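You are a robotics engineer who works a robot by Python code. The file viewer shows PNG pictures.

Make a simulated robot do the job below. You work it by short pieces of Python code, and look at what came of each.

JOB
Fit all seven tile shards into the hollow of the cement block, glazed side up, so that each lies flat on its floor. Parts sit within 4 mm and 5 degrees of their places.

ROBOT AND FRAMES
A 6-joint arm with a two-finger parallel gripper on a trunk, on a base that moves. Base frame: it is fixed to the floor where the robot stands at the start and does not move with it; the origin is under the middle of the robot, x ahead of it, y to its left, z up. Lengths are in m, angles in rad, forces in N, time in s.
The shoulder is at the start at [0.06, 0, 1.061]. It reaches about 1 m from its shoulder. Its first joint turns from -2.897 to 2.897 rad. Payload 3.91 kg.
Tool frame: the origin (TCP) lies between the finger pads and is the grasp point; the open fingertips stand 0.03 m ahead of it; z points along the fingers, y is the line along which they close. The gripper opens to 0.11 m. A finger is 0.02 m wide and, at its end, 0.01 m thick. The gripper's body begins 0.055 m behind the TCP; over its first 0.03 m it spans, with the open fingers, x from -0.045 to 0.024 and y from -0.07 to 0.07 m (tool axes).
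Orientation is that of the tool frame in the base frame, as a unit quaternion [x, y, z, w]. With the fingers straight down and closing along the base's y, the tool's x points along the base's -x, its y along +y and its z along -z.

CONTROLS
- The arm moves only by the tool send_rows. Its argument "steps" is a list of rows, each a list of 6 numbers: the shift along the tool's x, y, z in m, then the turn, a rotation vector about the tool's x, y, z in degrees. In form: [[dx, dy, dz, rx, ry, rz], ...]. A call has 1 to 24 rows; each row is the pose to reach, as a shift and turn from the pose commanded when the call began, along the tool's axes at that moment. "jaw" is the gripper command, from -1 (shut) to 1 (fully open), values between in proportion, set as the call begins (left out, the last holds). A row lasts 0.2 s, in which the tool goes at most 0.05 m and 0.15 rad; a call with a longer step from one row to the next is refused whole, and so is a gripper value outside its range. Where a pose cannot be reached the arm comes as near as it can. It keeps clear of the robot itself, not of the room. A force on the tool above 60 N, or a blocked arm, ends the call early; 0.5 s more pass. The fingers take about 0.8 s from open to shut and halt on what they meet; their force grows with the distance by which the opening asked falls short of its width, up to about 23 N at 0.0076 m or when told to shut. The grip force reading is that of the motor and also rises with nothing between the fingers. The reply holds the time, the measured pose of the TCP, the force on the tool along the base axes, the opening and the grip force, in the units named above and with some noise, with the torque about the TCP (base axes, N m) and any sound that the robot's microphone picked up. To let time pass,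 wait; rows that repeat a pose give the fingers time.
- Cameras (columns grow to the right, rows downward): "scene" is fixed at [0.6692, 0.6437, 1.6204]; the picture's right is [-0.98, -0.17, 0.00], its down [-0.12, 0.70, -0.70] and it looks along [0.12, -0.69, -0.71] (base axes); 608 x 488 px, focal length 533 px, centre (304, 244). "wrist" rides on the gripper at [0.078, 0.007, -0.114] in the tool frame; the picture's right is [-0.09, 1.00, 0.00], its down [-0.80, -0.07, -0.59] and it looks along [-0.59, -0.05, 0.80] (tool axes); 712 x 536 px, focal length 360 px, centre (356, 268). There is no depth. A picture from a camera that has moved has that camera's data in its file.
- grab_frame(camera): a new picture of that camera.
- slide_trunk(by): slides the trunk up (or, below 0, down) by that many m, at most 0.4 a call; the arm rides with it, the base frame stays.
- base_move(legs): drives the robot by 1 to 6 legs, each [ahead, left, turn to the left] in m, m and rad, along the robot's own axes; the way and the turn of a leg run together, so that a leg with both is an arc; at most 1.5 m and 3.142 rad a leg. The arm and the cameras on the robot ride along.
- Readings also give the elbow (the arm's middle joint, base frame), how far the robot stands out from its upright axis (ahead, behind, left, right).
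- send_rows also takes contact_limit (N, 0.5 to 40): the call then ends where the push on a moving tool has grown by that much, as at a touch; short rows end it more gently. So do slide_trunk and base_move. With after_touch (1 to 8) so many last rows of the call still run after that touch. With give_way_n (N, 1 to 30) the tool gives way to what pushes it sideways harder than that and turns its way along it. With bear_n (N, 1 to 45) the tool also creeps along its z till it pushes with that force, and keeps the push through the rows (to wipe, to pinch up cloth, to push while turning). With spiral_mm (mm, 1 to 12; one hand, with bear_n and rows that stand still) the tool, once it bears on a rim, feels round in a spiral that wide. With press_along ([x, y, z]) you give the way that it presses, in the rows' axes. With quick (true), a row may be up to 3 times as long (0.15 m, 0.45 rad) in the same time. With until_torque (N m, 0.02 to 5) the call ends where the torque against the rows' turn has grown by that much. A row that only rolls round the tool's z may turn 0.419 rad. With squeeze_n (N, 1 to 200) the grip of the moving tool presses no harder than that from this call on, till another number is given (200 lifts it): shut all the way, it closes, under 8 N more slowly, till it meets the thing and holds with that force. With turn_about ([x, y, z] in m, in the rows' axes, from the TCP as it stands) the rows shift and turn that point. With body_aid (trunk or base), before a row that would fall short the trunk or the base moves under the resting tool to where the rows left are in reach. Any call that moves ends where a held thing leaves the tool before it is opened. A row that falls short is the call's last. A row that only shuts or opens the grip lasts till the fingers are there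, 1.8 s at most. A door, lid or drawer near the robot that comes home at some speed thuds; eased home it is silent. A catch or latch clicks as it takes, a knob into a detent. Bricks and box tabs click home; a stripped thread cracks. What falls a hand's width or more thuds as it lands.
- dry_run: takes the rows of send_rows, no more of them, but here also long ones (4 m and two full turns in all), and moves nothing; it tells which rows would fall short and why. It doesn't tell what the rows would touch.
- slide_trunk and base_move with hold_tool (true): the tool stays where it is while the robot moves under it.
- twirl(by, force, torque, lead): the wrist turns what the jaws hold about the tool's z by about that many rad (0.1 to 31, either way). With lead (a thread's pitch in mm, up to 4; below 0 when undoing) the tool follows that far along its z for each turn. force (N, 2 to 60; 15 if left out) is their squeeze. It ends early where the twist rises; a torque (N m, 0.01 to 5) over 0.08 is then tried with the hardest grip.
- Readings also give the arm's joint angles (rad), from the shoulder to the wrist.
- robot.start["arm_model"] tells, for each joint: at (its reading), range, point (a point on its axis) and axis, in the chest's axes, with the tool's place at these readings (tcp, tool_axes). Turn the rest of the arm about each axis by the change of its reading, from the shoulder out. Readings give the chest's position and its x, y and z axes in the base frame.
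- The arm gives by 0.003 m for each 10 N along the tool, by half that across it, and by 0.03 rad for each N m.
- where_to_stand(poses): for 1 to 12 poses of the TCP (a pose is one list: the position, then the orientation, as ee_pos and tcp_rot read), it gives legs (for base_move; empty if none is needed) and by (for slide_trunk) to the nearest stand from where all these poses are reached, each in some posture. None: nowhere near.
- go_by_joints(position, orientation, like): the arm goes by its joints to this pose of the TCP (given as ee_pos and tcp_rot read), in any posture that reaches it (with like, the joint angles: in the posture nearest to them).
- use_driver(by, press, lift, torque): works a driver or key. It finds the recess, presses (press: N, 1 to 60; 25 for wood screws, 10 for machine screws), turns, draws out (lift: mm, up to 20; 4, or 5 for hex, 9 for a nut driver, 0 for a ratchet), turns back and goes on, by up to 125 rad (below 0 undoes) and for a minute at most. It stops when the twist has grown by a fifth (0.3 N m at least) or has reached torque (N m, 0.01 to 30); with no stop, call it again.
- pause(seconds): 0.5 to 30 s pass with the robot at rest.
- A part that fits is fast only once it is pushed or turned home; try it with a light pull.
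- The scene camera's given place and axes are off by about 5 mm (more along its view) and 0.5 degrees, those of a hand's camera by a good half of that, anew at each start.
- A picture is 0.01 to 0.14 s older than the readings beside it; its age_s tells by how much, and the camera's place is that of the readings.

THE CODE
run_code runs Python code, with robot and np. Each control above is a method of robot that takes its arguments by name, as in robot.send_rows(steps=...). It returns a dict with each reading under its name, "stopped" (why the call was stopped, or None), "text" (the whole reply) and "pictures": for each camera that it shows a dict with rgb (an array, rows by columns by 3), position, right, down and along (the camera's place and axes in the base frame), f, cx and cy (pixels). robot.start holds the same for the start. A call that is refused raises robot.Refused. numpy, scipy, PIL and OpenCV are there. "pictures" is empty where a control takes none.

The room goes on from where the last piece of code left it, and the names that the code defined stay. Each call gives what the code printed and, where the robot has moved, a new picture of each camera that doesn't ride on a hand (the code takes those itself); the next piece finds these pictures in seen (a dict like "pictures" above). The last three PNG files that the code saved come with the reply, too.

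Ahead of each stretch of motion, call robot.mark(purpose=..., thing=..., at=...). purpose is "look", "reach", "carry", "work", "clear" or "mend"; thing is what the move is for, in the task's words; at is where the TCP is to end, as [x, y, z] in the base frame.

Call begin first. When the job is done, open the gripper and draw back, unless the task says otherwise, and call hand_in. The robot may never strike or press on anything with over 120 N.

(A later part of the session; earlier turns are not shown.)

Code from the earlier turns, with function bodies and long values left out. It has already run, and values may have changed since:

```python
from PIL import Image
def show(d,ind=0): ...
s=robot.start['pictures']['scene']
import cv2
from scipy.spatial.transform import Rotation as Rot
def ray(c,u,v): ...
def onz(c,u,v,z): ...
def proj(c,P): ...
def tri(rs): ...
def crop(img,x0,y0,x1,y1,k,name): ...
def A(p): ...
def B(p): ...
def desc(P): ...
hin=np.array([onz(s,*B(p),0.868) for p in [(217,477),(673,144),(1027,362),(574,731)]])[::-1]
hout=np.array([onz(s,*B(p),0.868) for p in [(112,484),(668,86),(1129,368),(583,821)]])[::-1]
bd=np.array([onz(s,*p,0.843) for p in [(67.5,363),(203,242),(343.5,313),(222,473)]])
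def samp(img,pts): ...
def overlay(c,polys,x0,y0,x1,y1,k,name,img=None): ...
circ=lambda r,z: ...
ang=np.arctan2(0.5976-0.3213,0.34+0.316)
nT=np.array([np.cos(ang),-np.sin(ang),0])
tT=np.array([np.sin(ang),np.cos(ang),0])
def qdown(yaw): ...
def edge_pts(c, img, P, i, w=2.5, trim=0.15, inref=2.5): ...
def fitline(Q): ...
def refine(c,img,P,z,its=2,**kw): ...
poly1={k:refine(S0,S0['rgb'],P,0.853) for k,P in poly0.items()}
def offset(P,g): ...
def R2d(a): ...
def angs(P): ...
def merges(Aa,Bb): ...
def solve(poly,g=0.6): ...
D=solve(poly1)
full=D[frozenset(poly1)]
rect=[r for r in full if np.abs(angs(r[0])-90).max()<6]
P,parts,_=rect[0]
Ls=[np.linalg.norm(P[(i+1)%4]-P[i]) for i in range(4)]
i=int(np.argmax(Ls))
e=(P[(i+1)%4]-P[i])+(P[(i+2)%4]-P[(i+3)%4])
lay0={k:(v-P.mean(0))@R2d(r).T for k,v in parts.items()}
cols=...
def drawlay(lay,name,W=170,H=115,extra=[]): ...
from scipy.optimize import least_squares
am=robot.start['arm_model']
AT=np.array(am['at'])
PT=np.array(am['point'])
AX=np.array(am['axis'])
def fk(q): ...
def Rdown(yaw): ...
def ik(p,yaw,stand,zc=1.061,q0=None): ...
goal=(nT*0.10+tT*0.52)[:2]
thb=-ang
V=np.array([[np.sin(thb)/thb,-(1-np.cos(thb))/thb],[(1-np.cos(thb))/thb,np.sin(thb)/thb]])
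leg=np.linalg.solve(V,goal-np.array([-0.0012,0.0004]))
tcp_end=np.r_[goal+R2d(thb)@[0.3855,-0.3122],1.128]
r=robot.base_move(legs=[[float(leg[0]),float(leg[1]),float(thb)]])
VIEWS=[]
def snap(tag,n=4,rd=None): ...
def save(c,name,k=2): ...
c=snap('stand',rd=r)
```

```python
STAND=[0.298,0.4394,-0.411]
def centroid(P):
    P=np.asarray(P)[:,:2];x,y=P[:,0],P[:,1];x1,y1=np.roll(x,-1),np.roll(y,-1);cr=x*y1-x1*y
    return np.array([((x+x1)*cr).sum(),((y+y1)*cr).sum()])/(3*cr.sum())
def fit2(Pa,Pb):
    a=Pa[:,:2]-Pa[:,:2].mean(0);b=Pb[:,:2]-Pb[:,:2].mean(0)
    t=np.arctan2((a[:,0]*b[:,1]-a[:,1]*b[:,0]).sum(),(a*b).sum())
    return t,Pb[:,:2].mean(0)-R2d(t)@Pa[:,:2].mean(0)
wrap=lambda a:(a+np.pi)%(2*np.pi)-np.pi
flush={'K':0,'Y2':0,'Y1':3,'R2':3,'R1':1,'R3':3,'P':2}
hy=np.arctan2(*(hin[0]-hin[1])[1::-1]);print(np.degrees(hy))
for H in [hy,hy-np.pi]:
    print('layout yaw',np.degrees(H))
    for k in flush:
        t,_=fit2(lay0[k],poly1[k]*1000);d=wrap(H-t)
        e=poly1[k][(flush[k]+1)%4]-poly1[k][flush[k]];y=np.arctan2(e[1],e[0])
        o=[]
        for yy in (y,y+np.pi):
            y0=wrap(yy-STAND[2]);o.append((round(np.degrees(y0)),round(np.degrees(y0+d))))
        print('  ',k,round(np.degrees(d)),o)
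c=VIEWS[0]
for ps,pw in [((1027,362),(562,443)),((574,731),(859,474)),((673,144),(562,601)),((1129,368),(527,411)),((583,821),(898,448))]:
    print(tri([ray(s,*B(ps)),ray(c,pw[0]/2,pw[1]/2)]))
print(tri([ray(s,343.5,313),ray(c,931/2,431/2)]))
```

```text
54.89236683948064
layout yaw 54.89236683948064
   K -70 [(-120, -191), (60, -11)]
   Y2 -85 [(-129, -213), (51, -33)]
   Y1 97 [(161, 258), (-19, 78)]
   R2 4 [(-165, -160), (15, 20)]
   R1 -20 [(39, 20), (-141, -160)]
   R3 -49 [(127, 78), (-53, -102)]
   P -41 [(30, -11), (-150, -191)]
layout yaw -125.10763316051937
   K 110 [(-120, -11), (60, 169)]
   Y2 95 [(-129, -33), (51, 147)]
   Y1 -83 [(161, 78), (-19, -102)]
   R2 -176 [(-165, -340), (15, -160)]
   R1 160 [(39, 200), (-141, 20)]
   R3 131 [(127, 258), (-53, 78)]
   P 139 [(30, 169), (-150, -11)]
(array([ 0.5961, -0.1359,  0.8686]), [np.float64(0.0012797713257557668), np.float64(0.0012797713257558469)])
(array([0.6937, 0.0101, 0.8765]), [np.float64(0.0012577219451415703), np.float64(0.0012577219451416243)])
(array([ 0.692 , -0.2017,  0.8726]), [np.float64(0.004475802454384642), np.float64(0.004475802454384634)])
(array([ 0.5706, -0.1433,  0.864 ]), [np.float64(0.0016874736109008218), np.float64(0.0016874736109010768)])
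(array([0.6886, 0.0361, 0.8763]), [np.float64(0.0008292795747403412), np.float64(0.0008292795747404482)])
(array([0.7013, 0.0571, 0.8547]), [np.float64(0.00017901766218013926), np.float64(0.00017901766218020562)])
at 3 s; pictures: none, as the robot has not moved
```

```python
from scipy.interpolate import CubicSpline, PchipInterpolator
# nominal camera mount in the tool frame (refined from the readings)
def camR(c): return np.array([c['right'],c['down'],c['along']]).T
def orth(M):
    u,_,vt=np.linalg.svd(M);return u@vt
R0=Rot.from_quat(robot.start['tcp_rot']).as_matrix();R1_=Rot.from_quat(r['tcp_rot']).as_matrix()
Wst=robot.start['pictures']['wrist']
print(R0.T@camR(Wst),R0.T@(Wst['position']-robot.start['ee_pos']))
print(R1_.T@camR(c),R1_.T@(c['position']-r['ee_pos']))
MR=orth(R0.T@camR(Wst)+R1_.T@camR(c));Mt=(R0.T@(Wst['position']-robot.start['ee_pos'])+R1_.T@(c['position']-r['ee_pos']))/2
LAST=r;LOG=[]
def pose(): return np.array(LAST['ee_pos']),Rot.from_quat(LAST['tcp_rot']).as_matrix()
def yawof(R): return np.arctan2(-R[0,1],R[1,1])
def plan(wps,yaw,vmax=0.04,wmax=0.13,ramp=2,yawspan=(0,1),nmin=2,Rend=None):
    p0,Rc=pose();pts=np.array([p0]+[np.asarray(x,float) for x in wps])
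    d=np.r_[0,np.cumsum(np.linalg.norm(np.diff(pts,axis=0),axis=1)+1e-6)]
    sp=PchipInterpolator(d/d[-1],pts);u=np.linspace(0,1,400);Pp=sp(u)
    y0=STAND[2]+wrap(yawof(Rc)-STAND[2]);y1=STAND[2]+wrap(yaw-STAND[2])
    f=np.clip((u-yawspan[0])/(yawspan[1]-yawspan[0]),0,1);f=0.5*f+0.5*f*f*(3-2*f)
    Y=y0+(y1-y0)*f
    cost=np.r_[0,np.cumsum(np.maximum(np.linalg.norm(np.diff(Pp,axis=0),axis=1)/vmax,np.abs(np.diff(Y))/wmax)+1e-9)]
    n=nmin
    while True:
        wv=np.minimum(1,np.minimum(np.arange(1,n+1),np.arange(n,0,-1))/(ramp+1))
        if wv.sum()>=cost[-1] or n==24: break
        n+=1
    uu=np.interp(np.cumsum(wv)/wv.sum()*cost[-1],cost,u)
    E0=Rot.from_matrix(Rdown(y0).T@Rc).as_rotvec()
    E1=np.zeros(3) if Rend is None else np.asarray(Rend)
    rows=[]
    for x in uu:
        R=Rdown(np.interp(x,u,Y))@Rot.from_rotvec(E0*(1-x)+E1*x).as_matrix()
        rows.append(np.r_[Rc.T@(sp(x)-p0),np.degrees(Rot.from_matrix(Rc.T@R).as_rotvec())].tolist())
    return rows
def send(rows,**kw):
    global LAST
    r=robot.send_rows(steps=rows,**kw);LAST=r;LOG.append({k:v for k,v in r.items() if k!='pictures'})
    p,R=pose()
    print('n',len(rows),'t',r['t'],'p',p,'yaw',round(np.degrees(yawof(R)),2),'tilt',np.round(np.degrees(R[:2,2]),2),'F',r['contact_force'],'T',r['ft_torque'],'w',r['width'],'gf',r['gripper_force'],'stop',r['stopped'])
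    ex=[l for l in r['text'].split('\n') if l.split(':')[0] not in ('t','ee_pos','tcp_rot','contact_force','ft_torque','width','gripper_force','joint angles','elbow','trunk travel left (down, up)','robot x, y, heading','stands out','chest position','chest axes')]
    if ex: print(ex)
    return r
tg=nT*0.665+tT*0.21+[0,0,1.0]
rows=plan([tg],STAND[2]+np.radians(0))
print(robot.dry_run(steps=rows)['text'])
robot.mark(purpose='reach',thing='tile shard',at=[0.99,0.12,0.89])
r=send(rows);print(tg)
c=snap('block',rd=r);save(c,'w.png')
```

```text
[[-0.0881 -0.8015 -0.5914]
 [ 0.9961 -0.0705 -0.0527]
 [ 0.0005 -0.5938  0.8046]] [ 0.0785  0.0083 -0.1126]
[[-0.0883 -0.8021 -0.5907]
 [ 0.9961 -0.0693 -0.0549]
 [ 0.0031 -0.5932  0.805 ]] [ 0.0793  0.0074 -0.1138]
every row is in reach
n 8 t 6.0 p [ 0.6931 -0.0653  1.0018] yaw -23.32 tilt [0.05 0.22] F [-0.6, -1.7, -0.7] T [-0.01, -0.01, 0.05] w 0.11 gf 0.1 stop None
["joints allow a turn about the tool's z of: [3.316, -2.443]"]
[ 0.6944 -0.0646  1.    ]
at 6 s; pictures: scene, w.png
```

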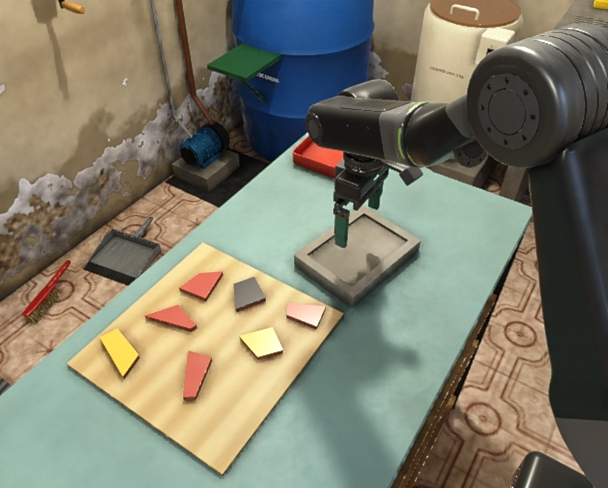

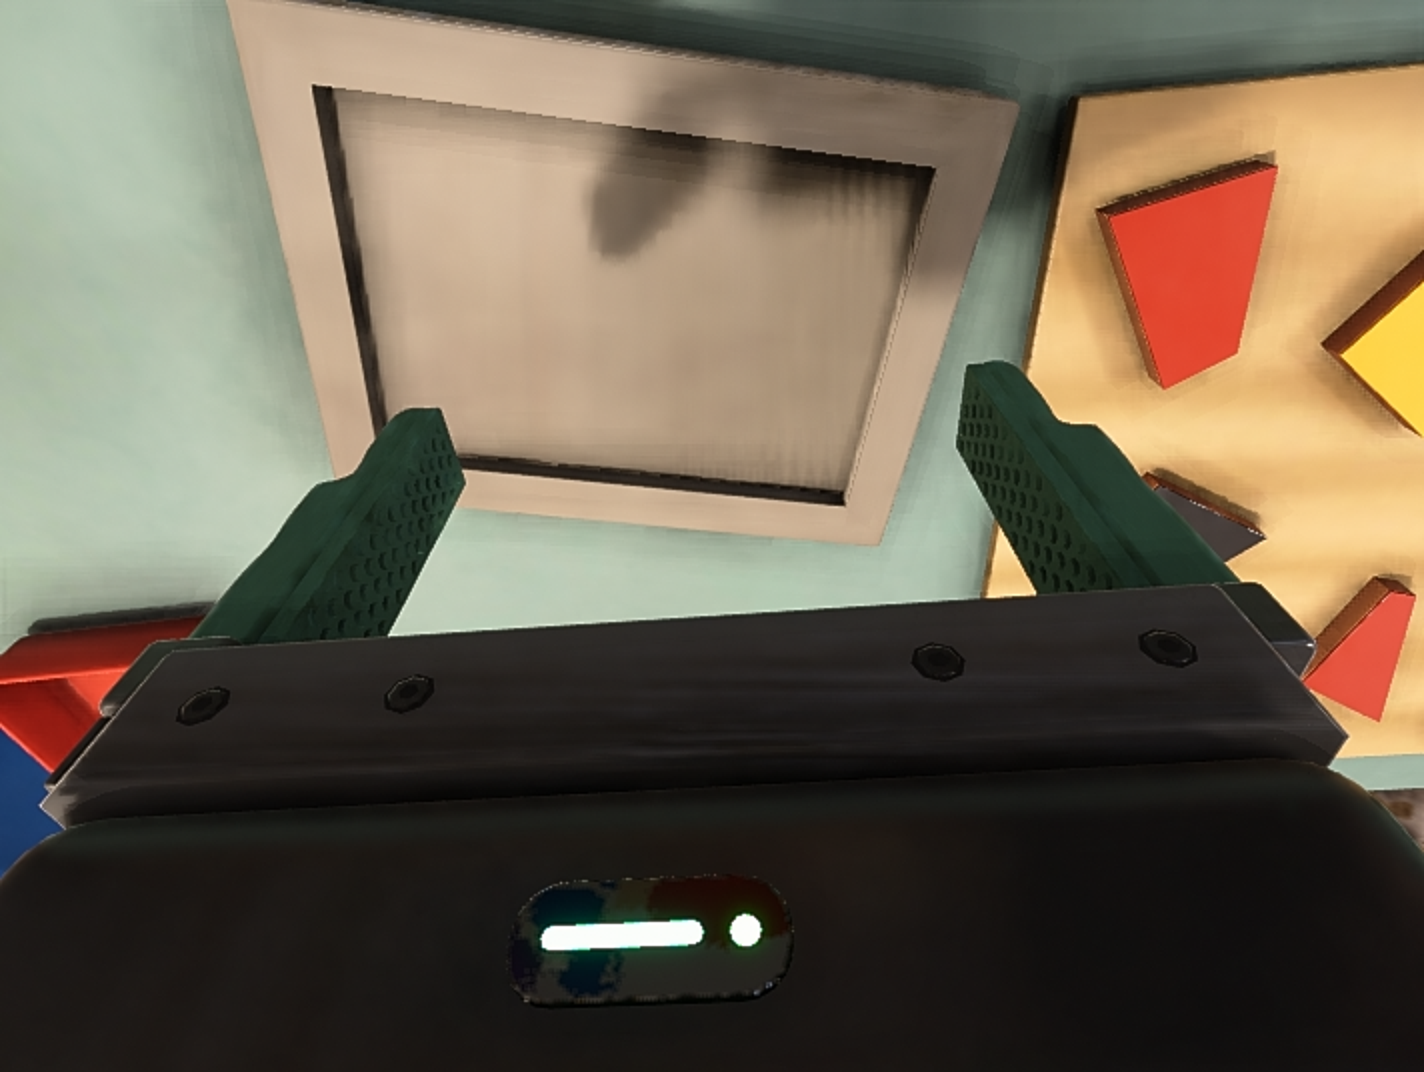

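```python
for i in range(4):
    g=robot.grab_frame(camera='wrist');p=g['pictures']['wrist'];print(p['position'],p['along'],p['right'],p['age_s'])
for c in VIEWS:
    rd=c['rd'];Rr=Rot.from_quat(rd['tcp_rot']).as_matrix()
    print(Rr.T@(c['position']-rd['ee_pos']),np.degrees(Rot.from_matrix(MR.T@Rr.T@orth(camR(c))).as_rotvec()))
    print({k:v for k,v in rd['pictures'].get('wrist',{}).items() if k!='rgb'})
c=VIEWS[-1]
crop(c['rgb'],530,60,712,230,7,'a.png')
crop(c['rgb'],380,200,470,290,12,'b.png')
crop(c['rgb'],140,25,230,115,12,'c.png')
```

```text
[ 0.6249 -0.0266  1.1141] [ 0.5211 -0.2815 -0.8057] [0.4765 0.8792 0.001 ] 0.036
[ 0.6249 -0.0266  1.1141] [ 0.5211 -0.2815 -0.8057] [0.4765 0.8792 0.001 ] 0.036
[ 0.6249 -0.0266  1.1141] [ 0.5211 -0.2815 -0.8057] [0.4765 0.8792 0.001 ] 0.036
[ 0.6249 -0.0266  1.1141] [ 0.5211 -0.2815 -0.8057] [0.4765 0.8792 0.001 ] 0.036
[ 0.0793  0.0074 -0.1138] [ 0.0196 -0.0646 -0.0381]
{}
[ 0.078   0.009  -0.1122] [ 0.0211 -0.0931  0.0318]
{}
at 6 s; pictures: a.png, b.png, c.png
```

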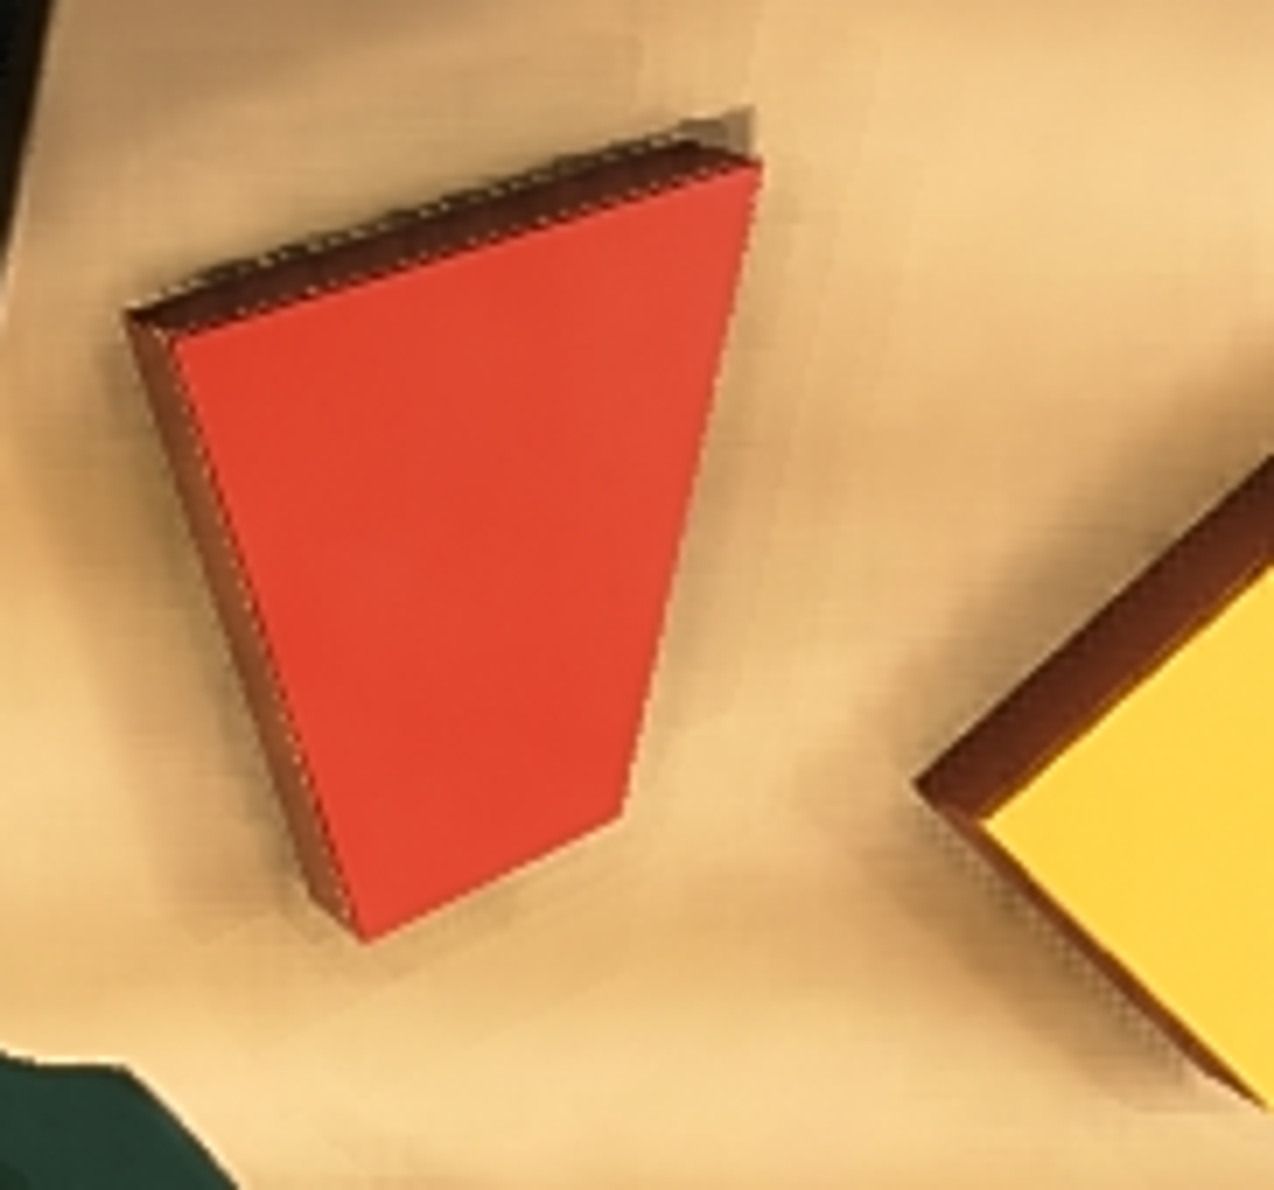

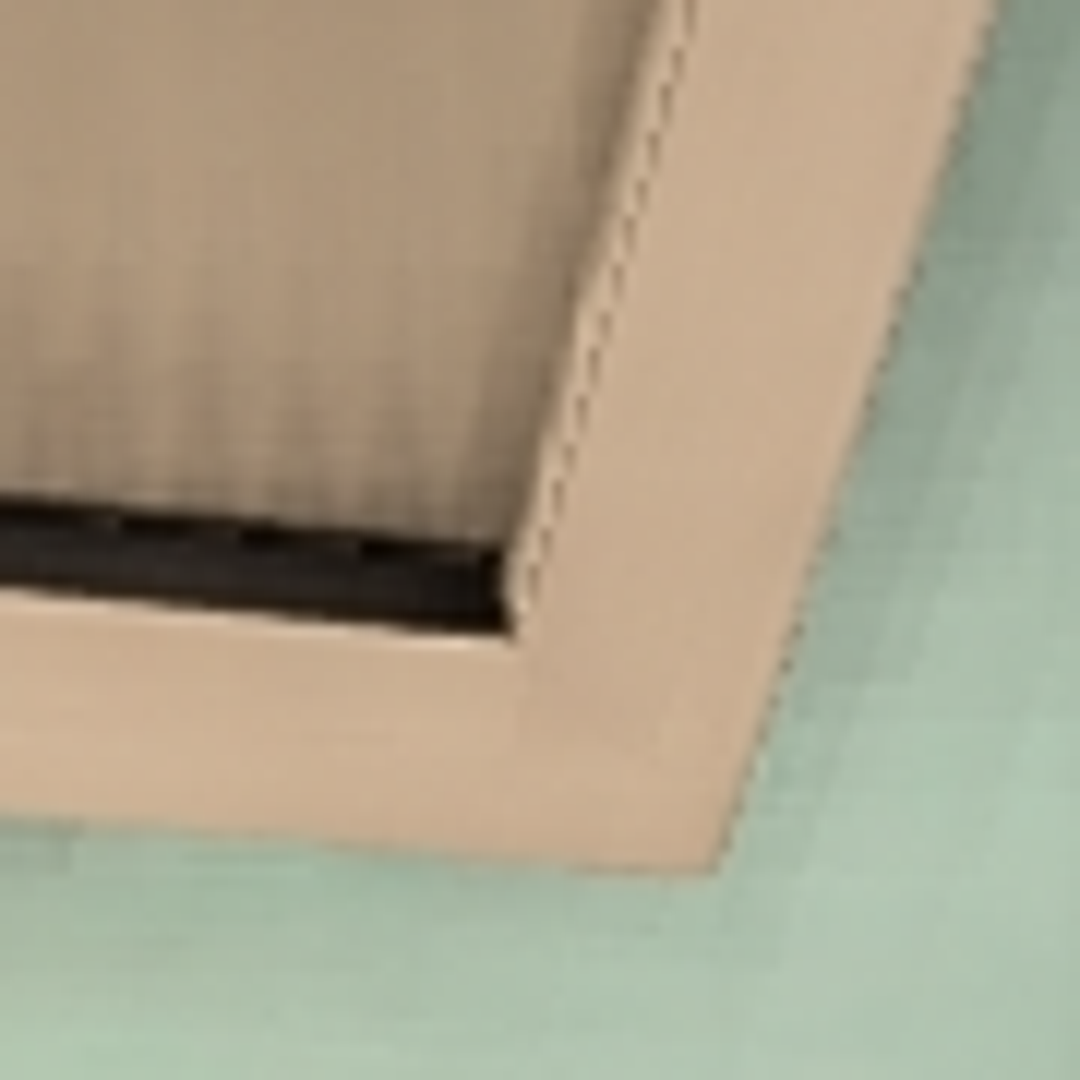

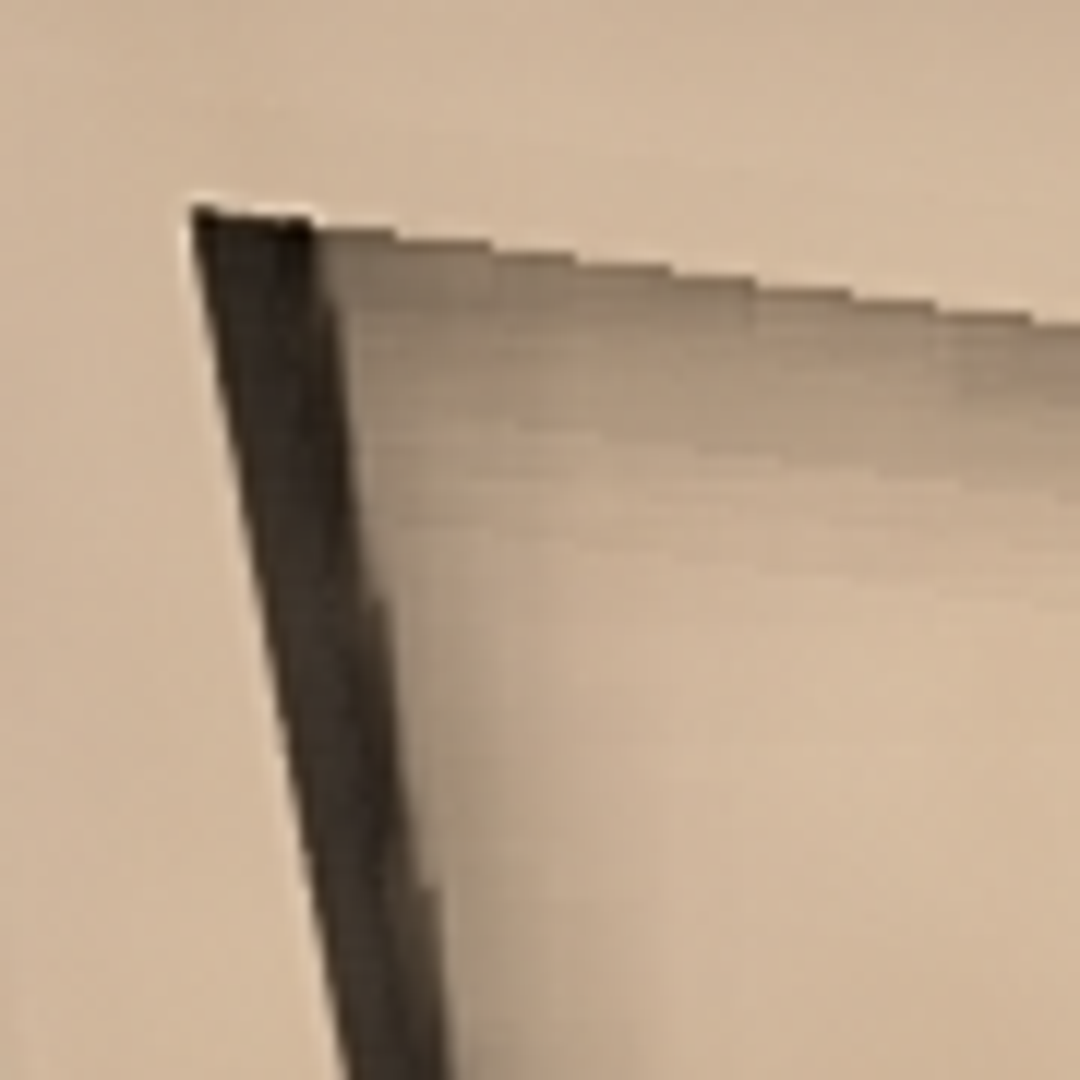

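```python
def drop(c,top,bot,z):
    P=onz(c,*top,z)
    f=lambda h:proj(c,P-[0,0,h[0]])-bot
    r=least_squares(f,[0.008]);return r.x[0]*1000,r.fun
c0,c1=VIEWS
for a,b in [((562,443),(313,85)),((859,474),(937,168)),((898,448),(1021,103)),((931,431),(1078,98))]:
    print(tri([ray(c0,a[0]/2,a[1]/2),ray(c1,b[0]/2,b[1]/2)]))
a7=lambda p:np.array([530+p[0]/7,60+p[1]/7])
print('P',drop(c1,a7((175,340)),a7((125,315)),0.857),drop(c1,a7((765,162)),a7((692,140)),0.857),drop(c1,a7((365,945)),a7((312,895)),0.857))
print('Y2',drop(c1,a7((980,820)),a7((915,780)),0.857))
print('hollow',drop(c1,np.array([380+513/12,200+637/12]),np.array([380+503/12,200+548/12]),0.872))
for z in [0.865,0.87,0.875]:
    Q=np.array([onz(c1,*p,z) for p in [(140+190/12,25+203/12),(937/2,168/2),(380+513/12,200+637/12)]])
    print(z,np.linalg.norm(Q[1]-Q[0]),np.linalg.norm(Q[2]-Q[1]))
```

```text
(array([ 0.5892, -0.1271,  0.8898]), [np.float64(0.00010208587902469043), np.float64(0.00010208587902463671)])
(array([0.6865, 0.0111, 0.8905]), [np.float64(0.000830144222863982), np.float64(0.0008301442228639724)])
(array([0.6825, 0.0364, 0.8882]), [np.float64(0.0008841375056238737), np.float64(0.0008841375056239915)])
(array([0.6944, 0.0572, 0.8673]), [np.float64(0.0011202129336143458), np.float64(0.001120212933614454)])
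P (np.float64(10.998239980379616), array([ 0.0926, -0.1762])) (np.float64(11.068626690598304), array([-0.0467,  0.1668])) (np.float64(12.538616610555387), array([-0.3508,  0.4156]))
Y2 (np.float64(10.477377592479046), array([-0.2324,  0.4216]))
hollow (np.float64(10.64676251554807), array([-1.0778,  0.2905]))
0.865 0.18931085581755872 0.12811800046438615
0.87 0.18551095907292683 0.1255463826308979
0.875 0.181711062328295 0.12297476479740958
at 6 s; pictures: none, as the robot has not moved
```

```python
def relift(c,P,z): return np.array([onz(c,*proj(c,p),z) for p in P])
Kp=relift(s,poly1['K'],0.872);print(Kp,Kp.mean(0))
e=Kp[1]-Kp[0];yK=np.arctan2(e[1],e[0]);yK=yK if abs(wrap(yK-STAND[2]))<np.pi/2 else wrap(yK+np.pi);print(np.degrees(yK))
tg=np.r_[Kp.mean(0)[:2],1.0]
rows=plan([tg],yK)
robot.mark(purpose='reach',thing='dark tile shard',at=[float(tg[0]),float(tg[1]),0.9])
r=send(rows);print(tg)
c=snap('overK',rd=r);save(c,'w.png')
```

```text
[[0.8896 0.0957 0.872 ]
 [0.8416 0.0605 0.872 ]
 [0.8743 0.0153 0.872 ]
 [0.9076 0.0393 0.872 ]] [0.8783 0.0527 0.872 ]
36.28643790577797
n 11 t 8.5 p [0.8808 0.0532 0.9985] yaw 36.11 tilt [-0.07 -0.14] F [-0.2, 0.6, 0.1] T [0.01, -0.01, -0.01] w 0.11 gf 0.1 stop None
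["joints allow a turn about the tool's z of: [4.014, -1.745]"]
[0.8783 0.0527 1.    ]
at 9 s; pictures: scene, w.png
```

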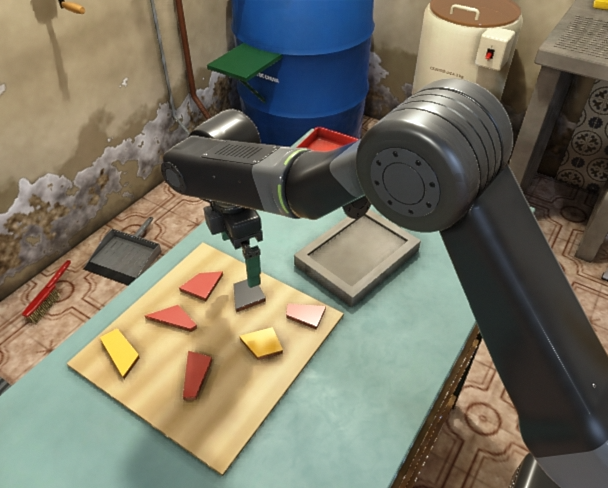

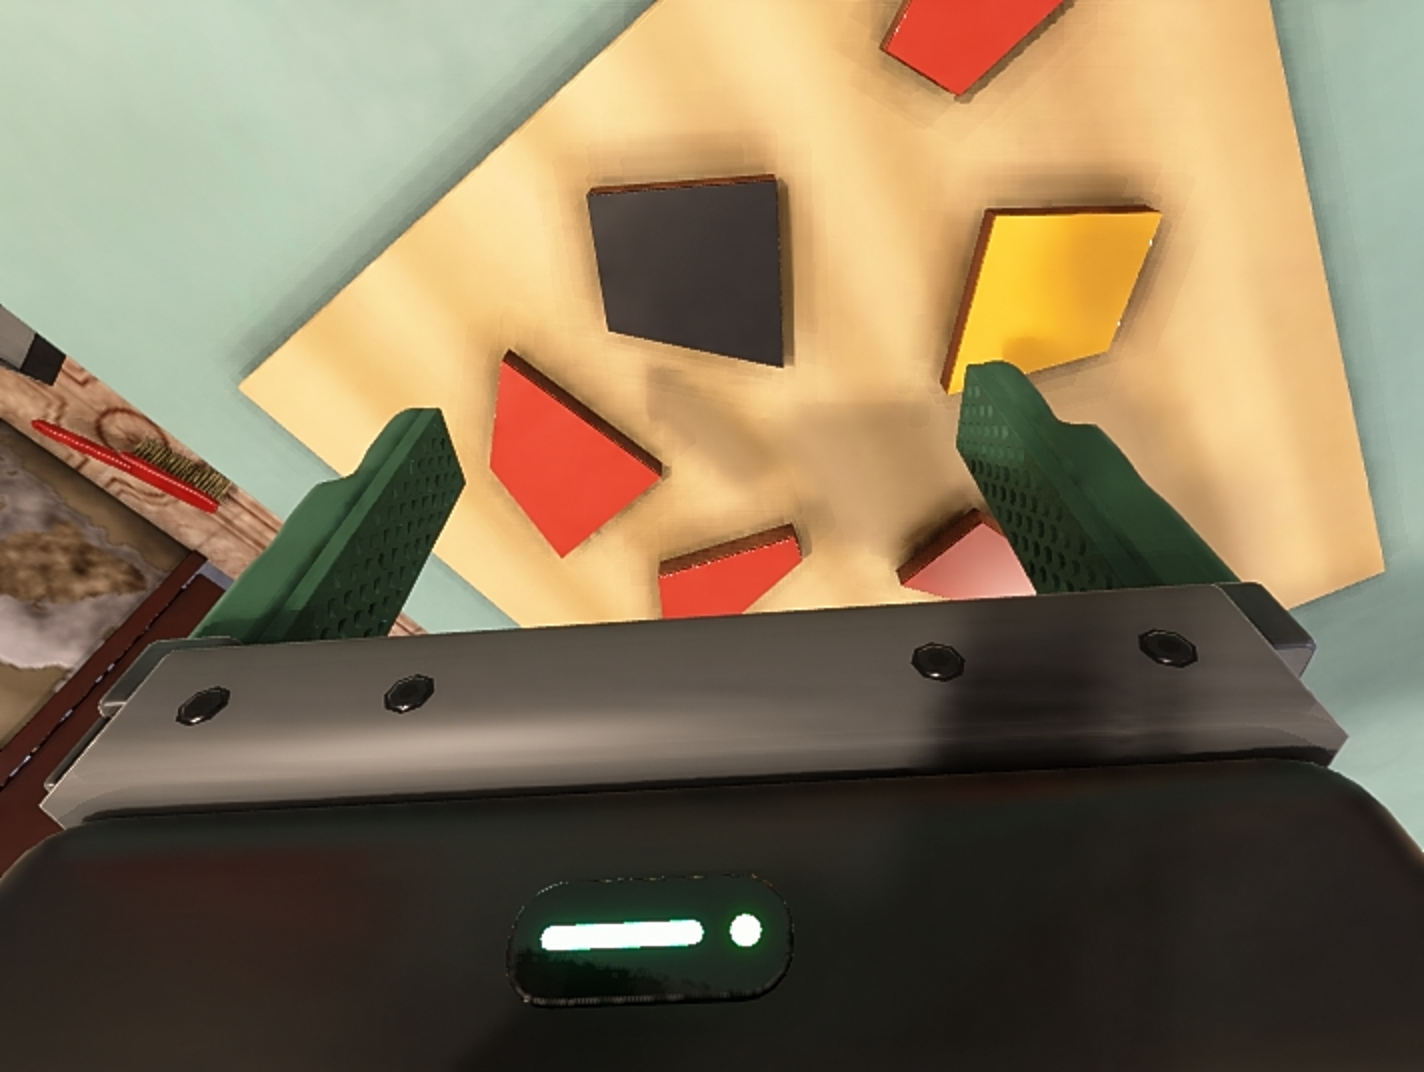

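```python
def corr(c,x):  # x: rotvec(3) in camera axes, shift(3) in camera axes
    R=orth(camR(c));d=dict(c);d['position']=c['position']+R@x[3:6];R=R@Rot.from_rotvec(x[:3]).as_matrix()
    d['right'],d['down'],d['along']=R.T;return d
obj0={k:relift(s,poly1[k],0.872) for k in poly1}
obj0['hin']=relift(s,hin,0.886);obj0['hout']=relift(s,hout,0.886);obj0['bd']=relift(s,bd,0.862)
obs=[]
for k in poly1:
    for i in range(4): obs.append((-1,k,i,proj(s,poly1[k][i])))
for k,P in (('hin',hin),('hout',hout),('bd',bd)):
    for i in range(4): obs.append((-1,k,i,proj(s,P[i])))
man={0:[('hin',[(562,443),(859,474),(562,601)]),('hout',[(527,411),(898,448)]),('bd',[(931,431)])],
1:[('hin',[(311.7,83.8),(937,168),(845.5,506.2)]),('hout',[(1021,103),(879.5,546)]),('bd',[(1078,98)]),('P',[tuple(2*a7(p)) for p in [(175,340),(765,162),(365,945),(622,815)]]),('Y2',[tuple(2*a7((980,820)))])],
2:[('K',[(778,181),(587,194),(608,330),(783,368)]),('R1',[(503,359),(662,477),(563,558),(490,467)]),('P',[(884,52),(962,96)]),('Y2',[(996,213),(1162,212),(1111,350),(950,394)]),('R2',[(660,577),(797,537),(803,557)]),('R3',[(903,585),(983,523)]),('bd',[(238,387),(1385,571)])]}
for v,l in man.items():
    for k,ps in l:
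        for p in ps:
            q=np.array(p)/2;d=np.linalg.norm(proj(VIEWS[v],obj0[k])-q,axis=1);i=int(np.argmin(d));obs.append((v,k,i,q))
names=list(obj0)
def unpack(x):
    o={};
    for j,k in enumerate(names):
        z=x[13] if k in poly1 else (x[15] if k=='bd' else x[14])
        o[k]=np.c_[x[16+8*j:24+8*j].reshape(4,2),np.full(4,z)]
    return o
def res(x,kd=False):
    o=unpack(x);cs={-1:corr(s,x[6:12])};cs.update({v:corr(VIEWS[v],x[:6]) for v in man});out=[]
    for v,k,i,q in obs:
        p=proj(cs[v],o[k][i])
        if v>=0:
            u=(p-[356,268])/359.5;p=np.array([356,268])+359.5*u*(1+x[12]*(u@u))
        out+=list((p-q)/0.5)
    return np.r_[out,x[:3]/0.004,x[3:6]/0.002,x[6:9]/0.007,x[9:12]/[0.005,0.005,0.012],x[12]/(0.1 if kd else 1e-5)]
x0=np.r_[np.zeros(13),0.872,0.886,0.862,np.concatenate([obj0[k][:,:2].ravel() for k in names])]
for kd in (True,False):
    rr=least_squares(res,x0,args=(kd,),loss='soft_l1',x_scale='jac');x=rr.x
    sd=np.sqrt(np.diag(np.linalg.inv(rr.jac.T@rr.jac)))
    print('cost',rr.cost,len(obs));print(np.degrees(x[:3]),x[3:6],np.degrees(x[6:9]),x[9:12],x[12:16],sd[12:16])
OB=unpack(x);XW=x[:6].copy();XS=x[6:12].copy()
for k in names: print(k,OB[k].mean(0),*desc(OB[k]))
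```

```text
cost 20.313114524661472 78
[-0.3092  0.2041 -0.1125] [0.0006 0.0024 0.0022] [ 0.5676  0.1886 -0.1391] [-0.0016 -0.0014 -0.0085] [0.0054 0.8797 0.8913 0.8697] [0.0063 0.0039 0.0038 0.004 ]
cost 20.689048952185594 78
[-0.3491  0.1859 -0.14  ] [0.0011 0.0027 0.0023] [ 0.5899  0.1719 -0.1802] [-0.0014 -0.0014 -0.0081] [0.     0.8807 0.8923 0.8709] [0.     0.0039 0.0039 0.004 ]
R1 [0.9663 0.0396 0.8807] L [69.8 44.3 48.4 57.4] ang [ 84.9  64.  137.   74.2] area 2725
K [0.8781 0.0461 0.8807] L [58.4 56.3 41.3 59.9] ang [ 72.2  91.2  89.9 106.6] area 2831
P [0.7683 0.0756 0.8807] L [58.6 47.  68.9 24.5] ang [112.5  85.8  73.7  88.1] area 2215
R2 [0.9825 0.1268 0.8807] L [11.  59.5 59.  88.7] ang [123.7  87.  107.1  42.2] area 2083
Y2 [0.8243 0.1492 0.8807] L [43.2 49.4 58.9 53.3] ang [108.9  88.1  92.9  70.1] area 2541
Y1 [1.0555 0.2039 0.8807] L [44.7 71.7 31.4 94.9] ang [ 58.5 116.1  95.6  89.8] area 2929
R3 [0.9178 0.229  0.8807] L [19.2 72.5 41.9 84.6] ang [ 91.  104.9  95.4  68.8] area 2326
hin [ 0.6904 -0.0914  0.8923] L [168.3 116.8 169.3 114.4] ang [90.4 90.1 89.1 90.4] area 19512
hout [ 0.6896 -0.091   0.8923] L [203.8 149.  204.4 149.1] ang [90.2 90.  90.  89.8] area 30424
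bd [0.9164 0.1476 0.8709] L [338.  327.4 339.2 325.8] ang [90.1 90.1 89.6 90.2] area -110601
at 9 s; pictures: none, as the robot has not moved
```

```python
jaw=lambda w:float(2*w/0.11-1)
def toolpose(c):
    R=orth(camR(c))@MR.T;return c['position']-R@Mt,R
ms=[(R0,Wst,robot.start)]+[(Rot.from_quat(c['rd']['tcp_rot']).as_matrix(),c,c['rd']) for c in VIEWS]
print(np.array([R.T@(c['position']-rd['ee_pos']) for R,c,rd in ms]))
Mt=np.mean([R.T@(c['position']-rd['ee_pos']) for R,c,rd in ms],0);MR=orth(sum(R.T@camR(c) for R,c,rd in ms));print(Mt)
MS=[]
def pose():
    g=robot.grab_frame(camera='wrist')['pictures']['wrist'];return toolpose(g)
def send(rows,**kw):
    global LAST
    r=robot.send_rows(steps=rows,**kw);LAST=r;LOG.append({k:v for k,v in r.items() if k!='pictures'})
    p,R=pose();MS.append(R.T@(p-r['ee_pos']))
    print('n',len(rows),'t',r['t'],'p',p,'yaw',round(np.degrees(yawof(R)),2),'tilt',np.round(np.degrees(R[:2,2]),2),'F',r['contact_force'],'T',r['ft_torque'],'w',r['width'],'gf',r['gripper_force'],'stop',r['stopped'])
    ex=[l for l in r['text'].split('\n') if l.split(':')[0] not in ('t','ee_pos','tcp_rot','contact_force','ft_torque','width','gripper_force','joint angles','elbow','trunk travel left (down, up)','robot x, y, heading','stands out','chest position','chest axes') and not l.startswith('joints allow')]
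    if ex: print(ex)
    return r
print(pose())
Kp=OB['K'];e=(Kp[0]-Kp[1])/np.linalg.norm(Kp[0]-Kp[1])+(Kp[3]-Kp[2])/np.linalg.norm(Kp[3]-Kp[2]);yK=np.arctan2(e[1],e[0]);print(np.degrees(yK),centroid(Kp))
tg=np.r_[Kp.mean(0)[:2],0.932]
robot.mark(purpose='reach',thing='dark tile shard',at=[float(tg[0]),float(tg[1]),0.906])
r=send(plan([tg],yK,vmax=0.03),jaw=jaw(0.074));print(tg)
c=snap('preK',rd=r);save(c,'w.png')
```

```text
[[ 0.0785  0.0083 -0.1126]
 [ 0.0793  0.0074 -0.1138]
 [ 0.078   0.009  -0.1122]
 [ 0.0786  0.0077 -0.1126]]
[ 0.0786  0.0081 -0.1128]
(array([0.8811, 0.0532, 0.9984]), array([[-0.8075, -0.5898, -0.0005],
       [-0.5898,  0.8075, -0.0002],
       [ 0.0006,  0.0001, -1.    ]]))
35.57624455777742 [0.8774 0.0476]
n 5 t 9.8 p [0.8757 0.0463 0.9308] yaw 35.61 tilt [-0.02 -0.49] F [-0.6, -0.2, -0.5] T [0.0, 0.03, -0.02] w 0.0744 gf 0.0 stop None
[0.8781 0.0461 0.932 ]
at 10 s; pictures: scene, w.png
```

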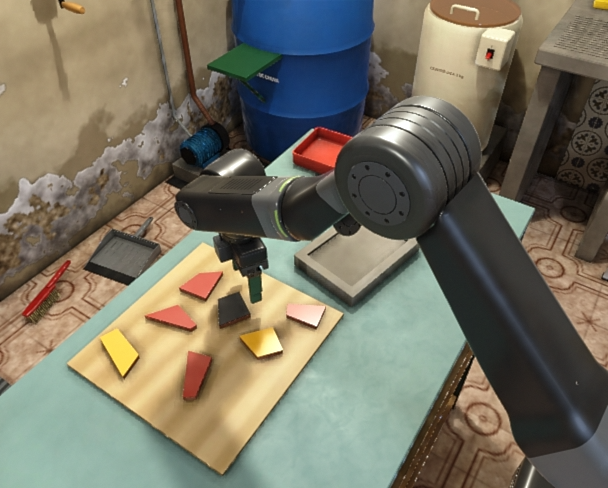

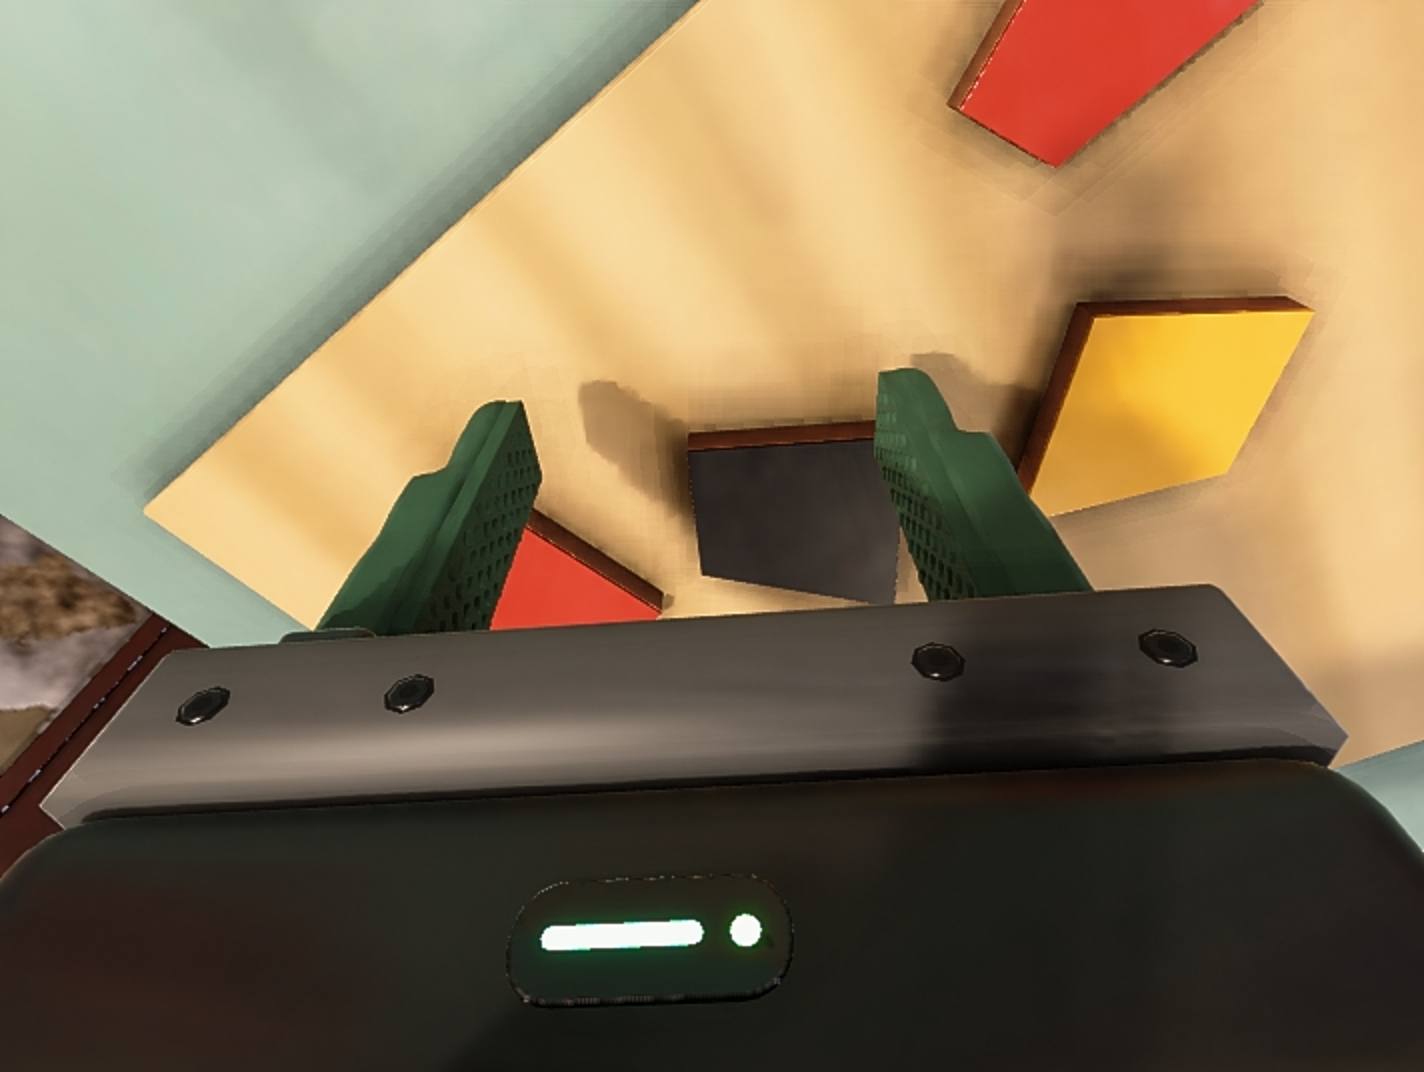

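```python
def ssnap(n=8):
    ps=[robot.grab_frame(camera='scene')['pictures']['scene'] for i in range(n)]
    c=dict(ps[-1]);c['rgb']=np.mean([p['rgb'].astype(np.float32) for p in ps],0);return c
S1=ssnap()
overlay(corr(S1,XS),[OB[k] for k in names],60,200,430,420,4,'a.png')
overlay(corr(VIEWS[-1],XW),[OB[k] for k in ['K','P','Y2','R1','bd']],0,0,712,340,2,'b.png')
crop(VIEWS[-1]['rgb'],220,170,480,310,6,'c.png')
```

```text
at 10 s; pictures: a.png, b.png, c.png
```

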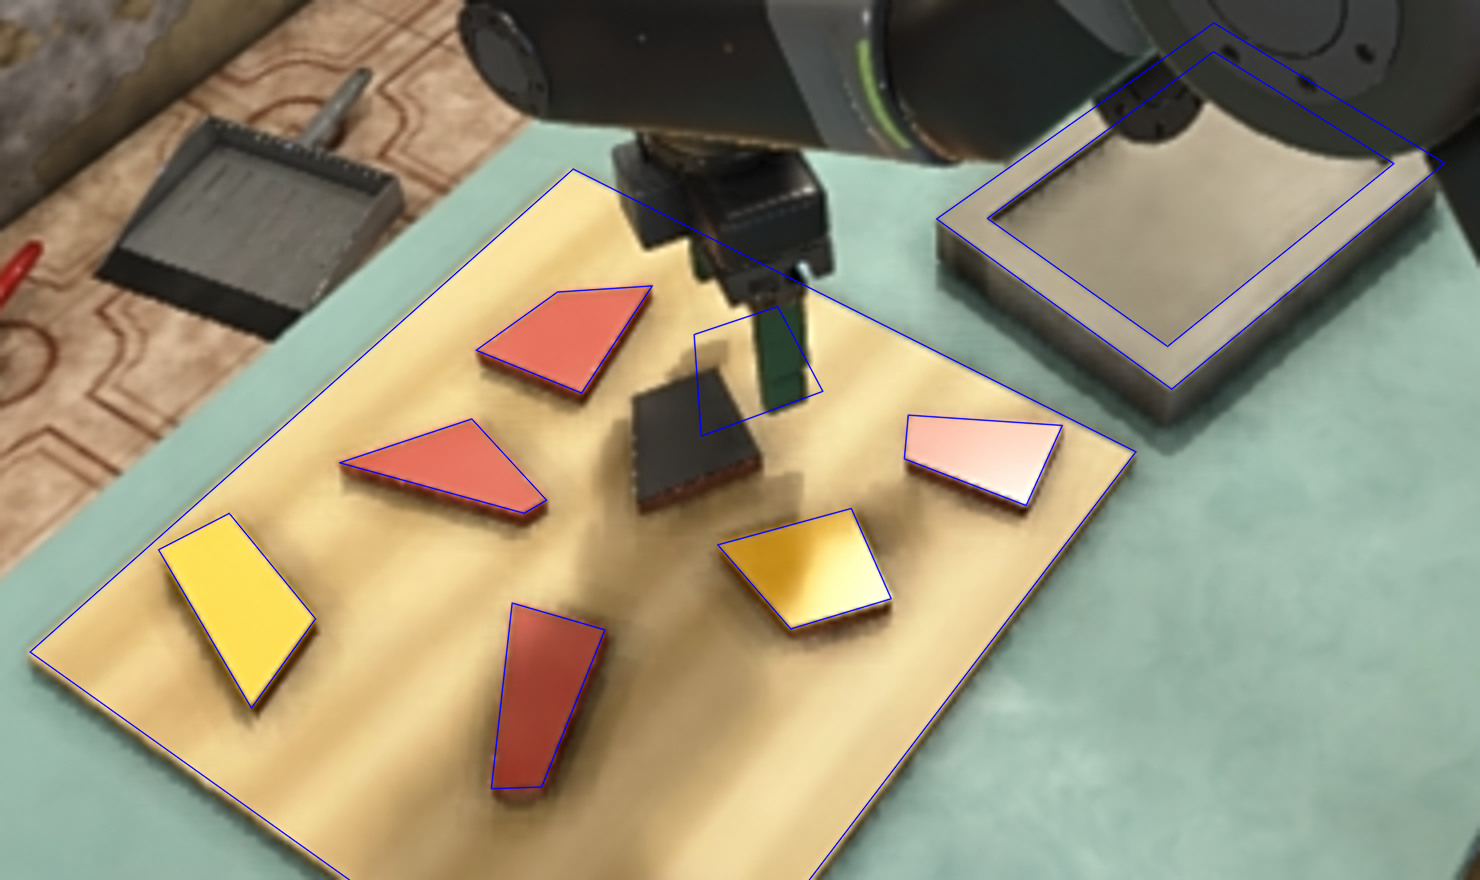

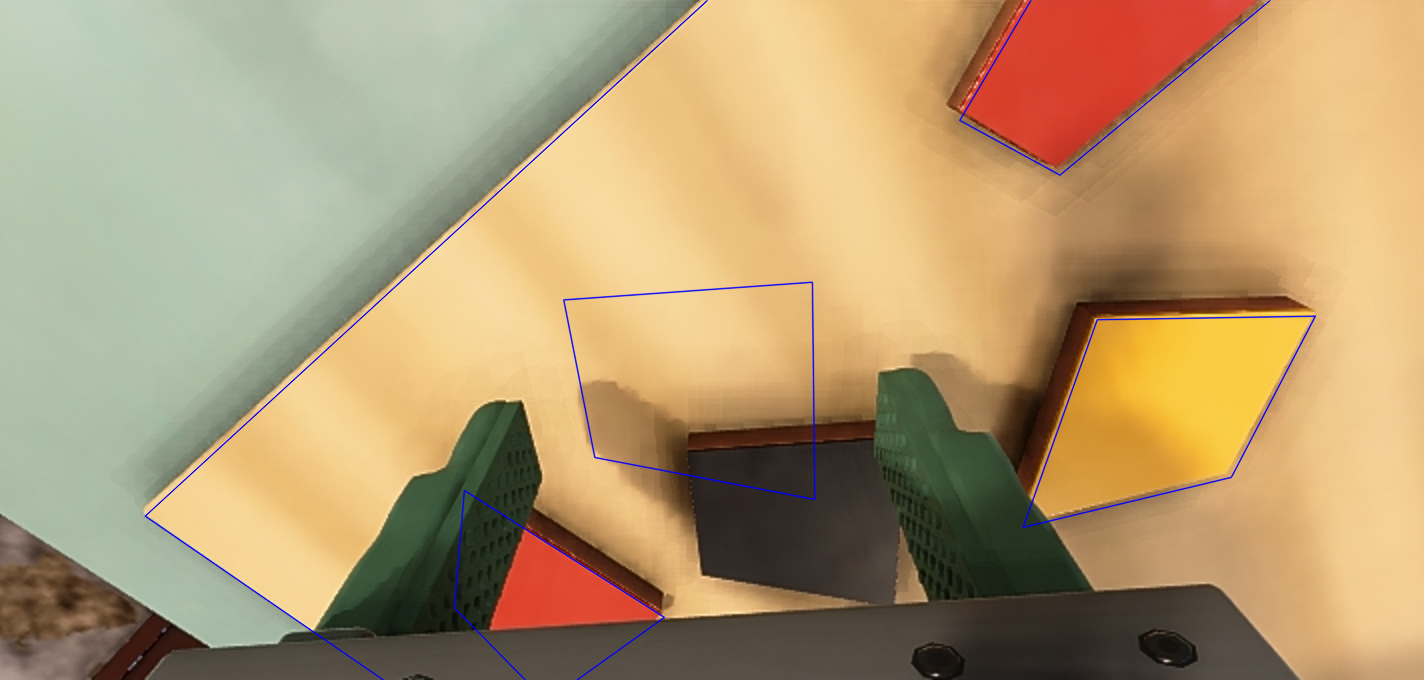

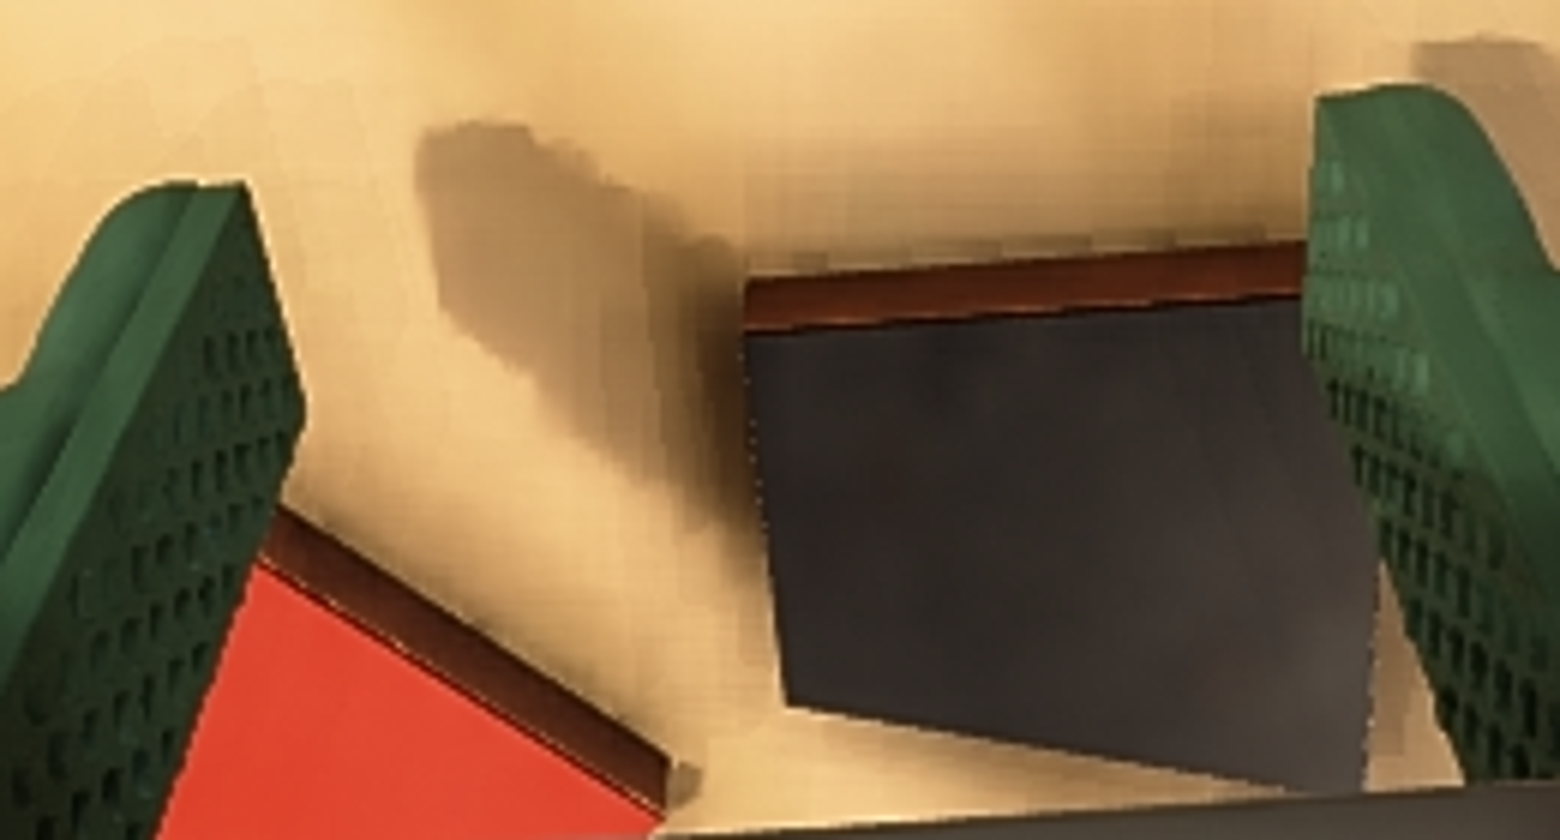

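```python
def toolcam(x):
    d=dict(position=Mt.copy(),right=MR[:,0],down=MR[:,1],along=MR[:,2],f=359.5,cx=356.,cy=268.);return corr(d,x)
im=VIEWS[2]['rgb'];im2=VIEWS[3]['rgb']
def tile(lst,k,name,cols_=2):
    ts=[np.array(Image.fromarray(np.clip(i,0,255).astype(np.uint8)[y0:y1,x0:x1]).resize(((x1-x0)*k,(y1-y0)*k),Image.BICUBIC)) for i,x0,y0,x1,y1 in lst]
    Image.fromarray(np.vstack([np.hstack(ts[j:j+cols_]) for j in range(0,len(ts),cols_)])).save(name)
tile([(im,200,195,250,255),(im,460,175,510,235),(im2,240,190,290,250),(im2,415,175,465,235)],10,'a.png')
```

```text
at 10 s; pictures: a.png
```

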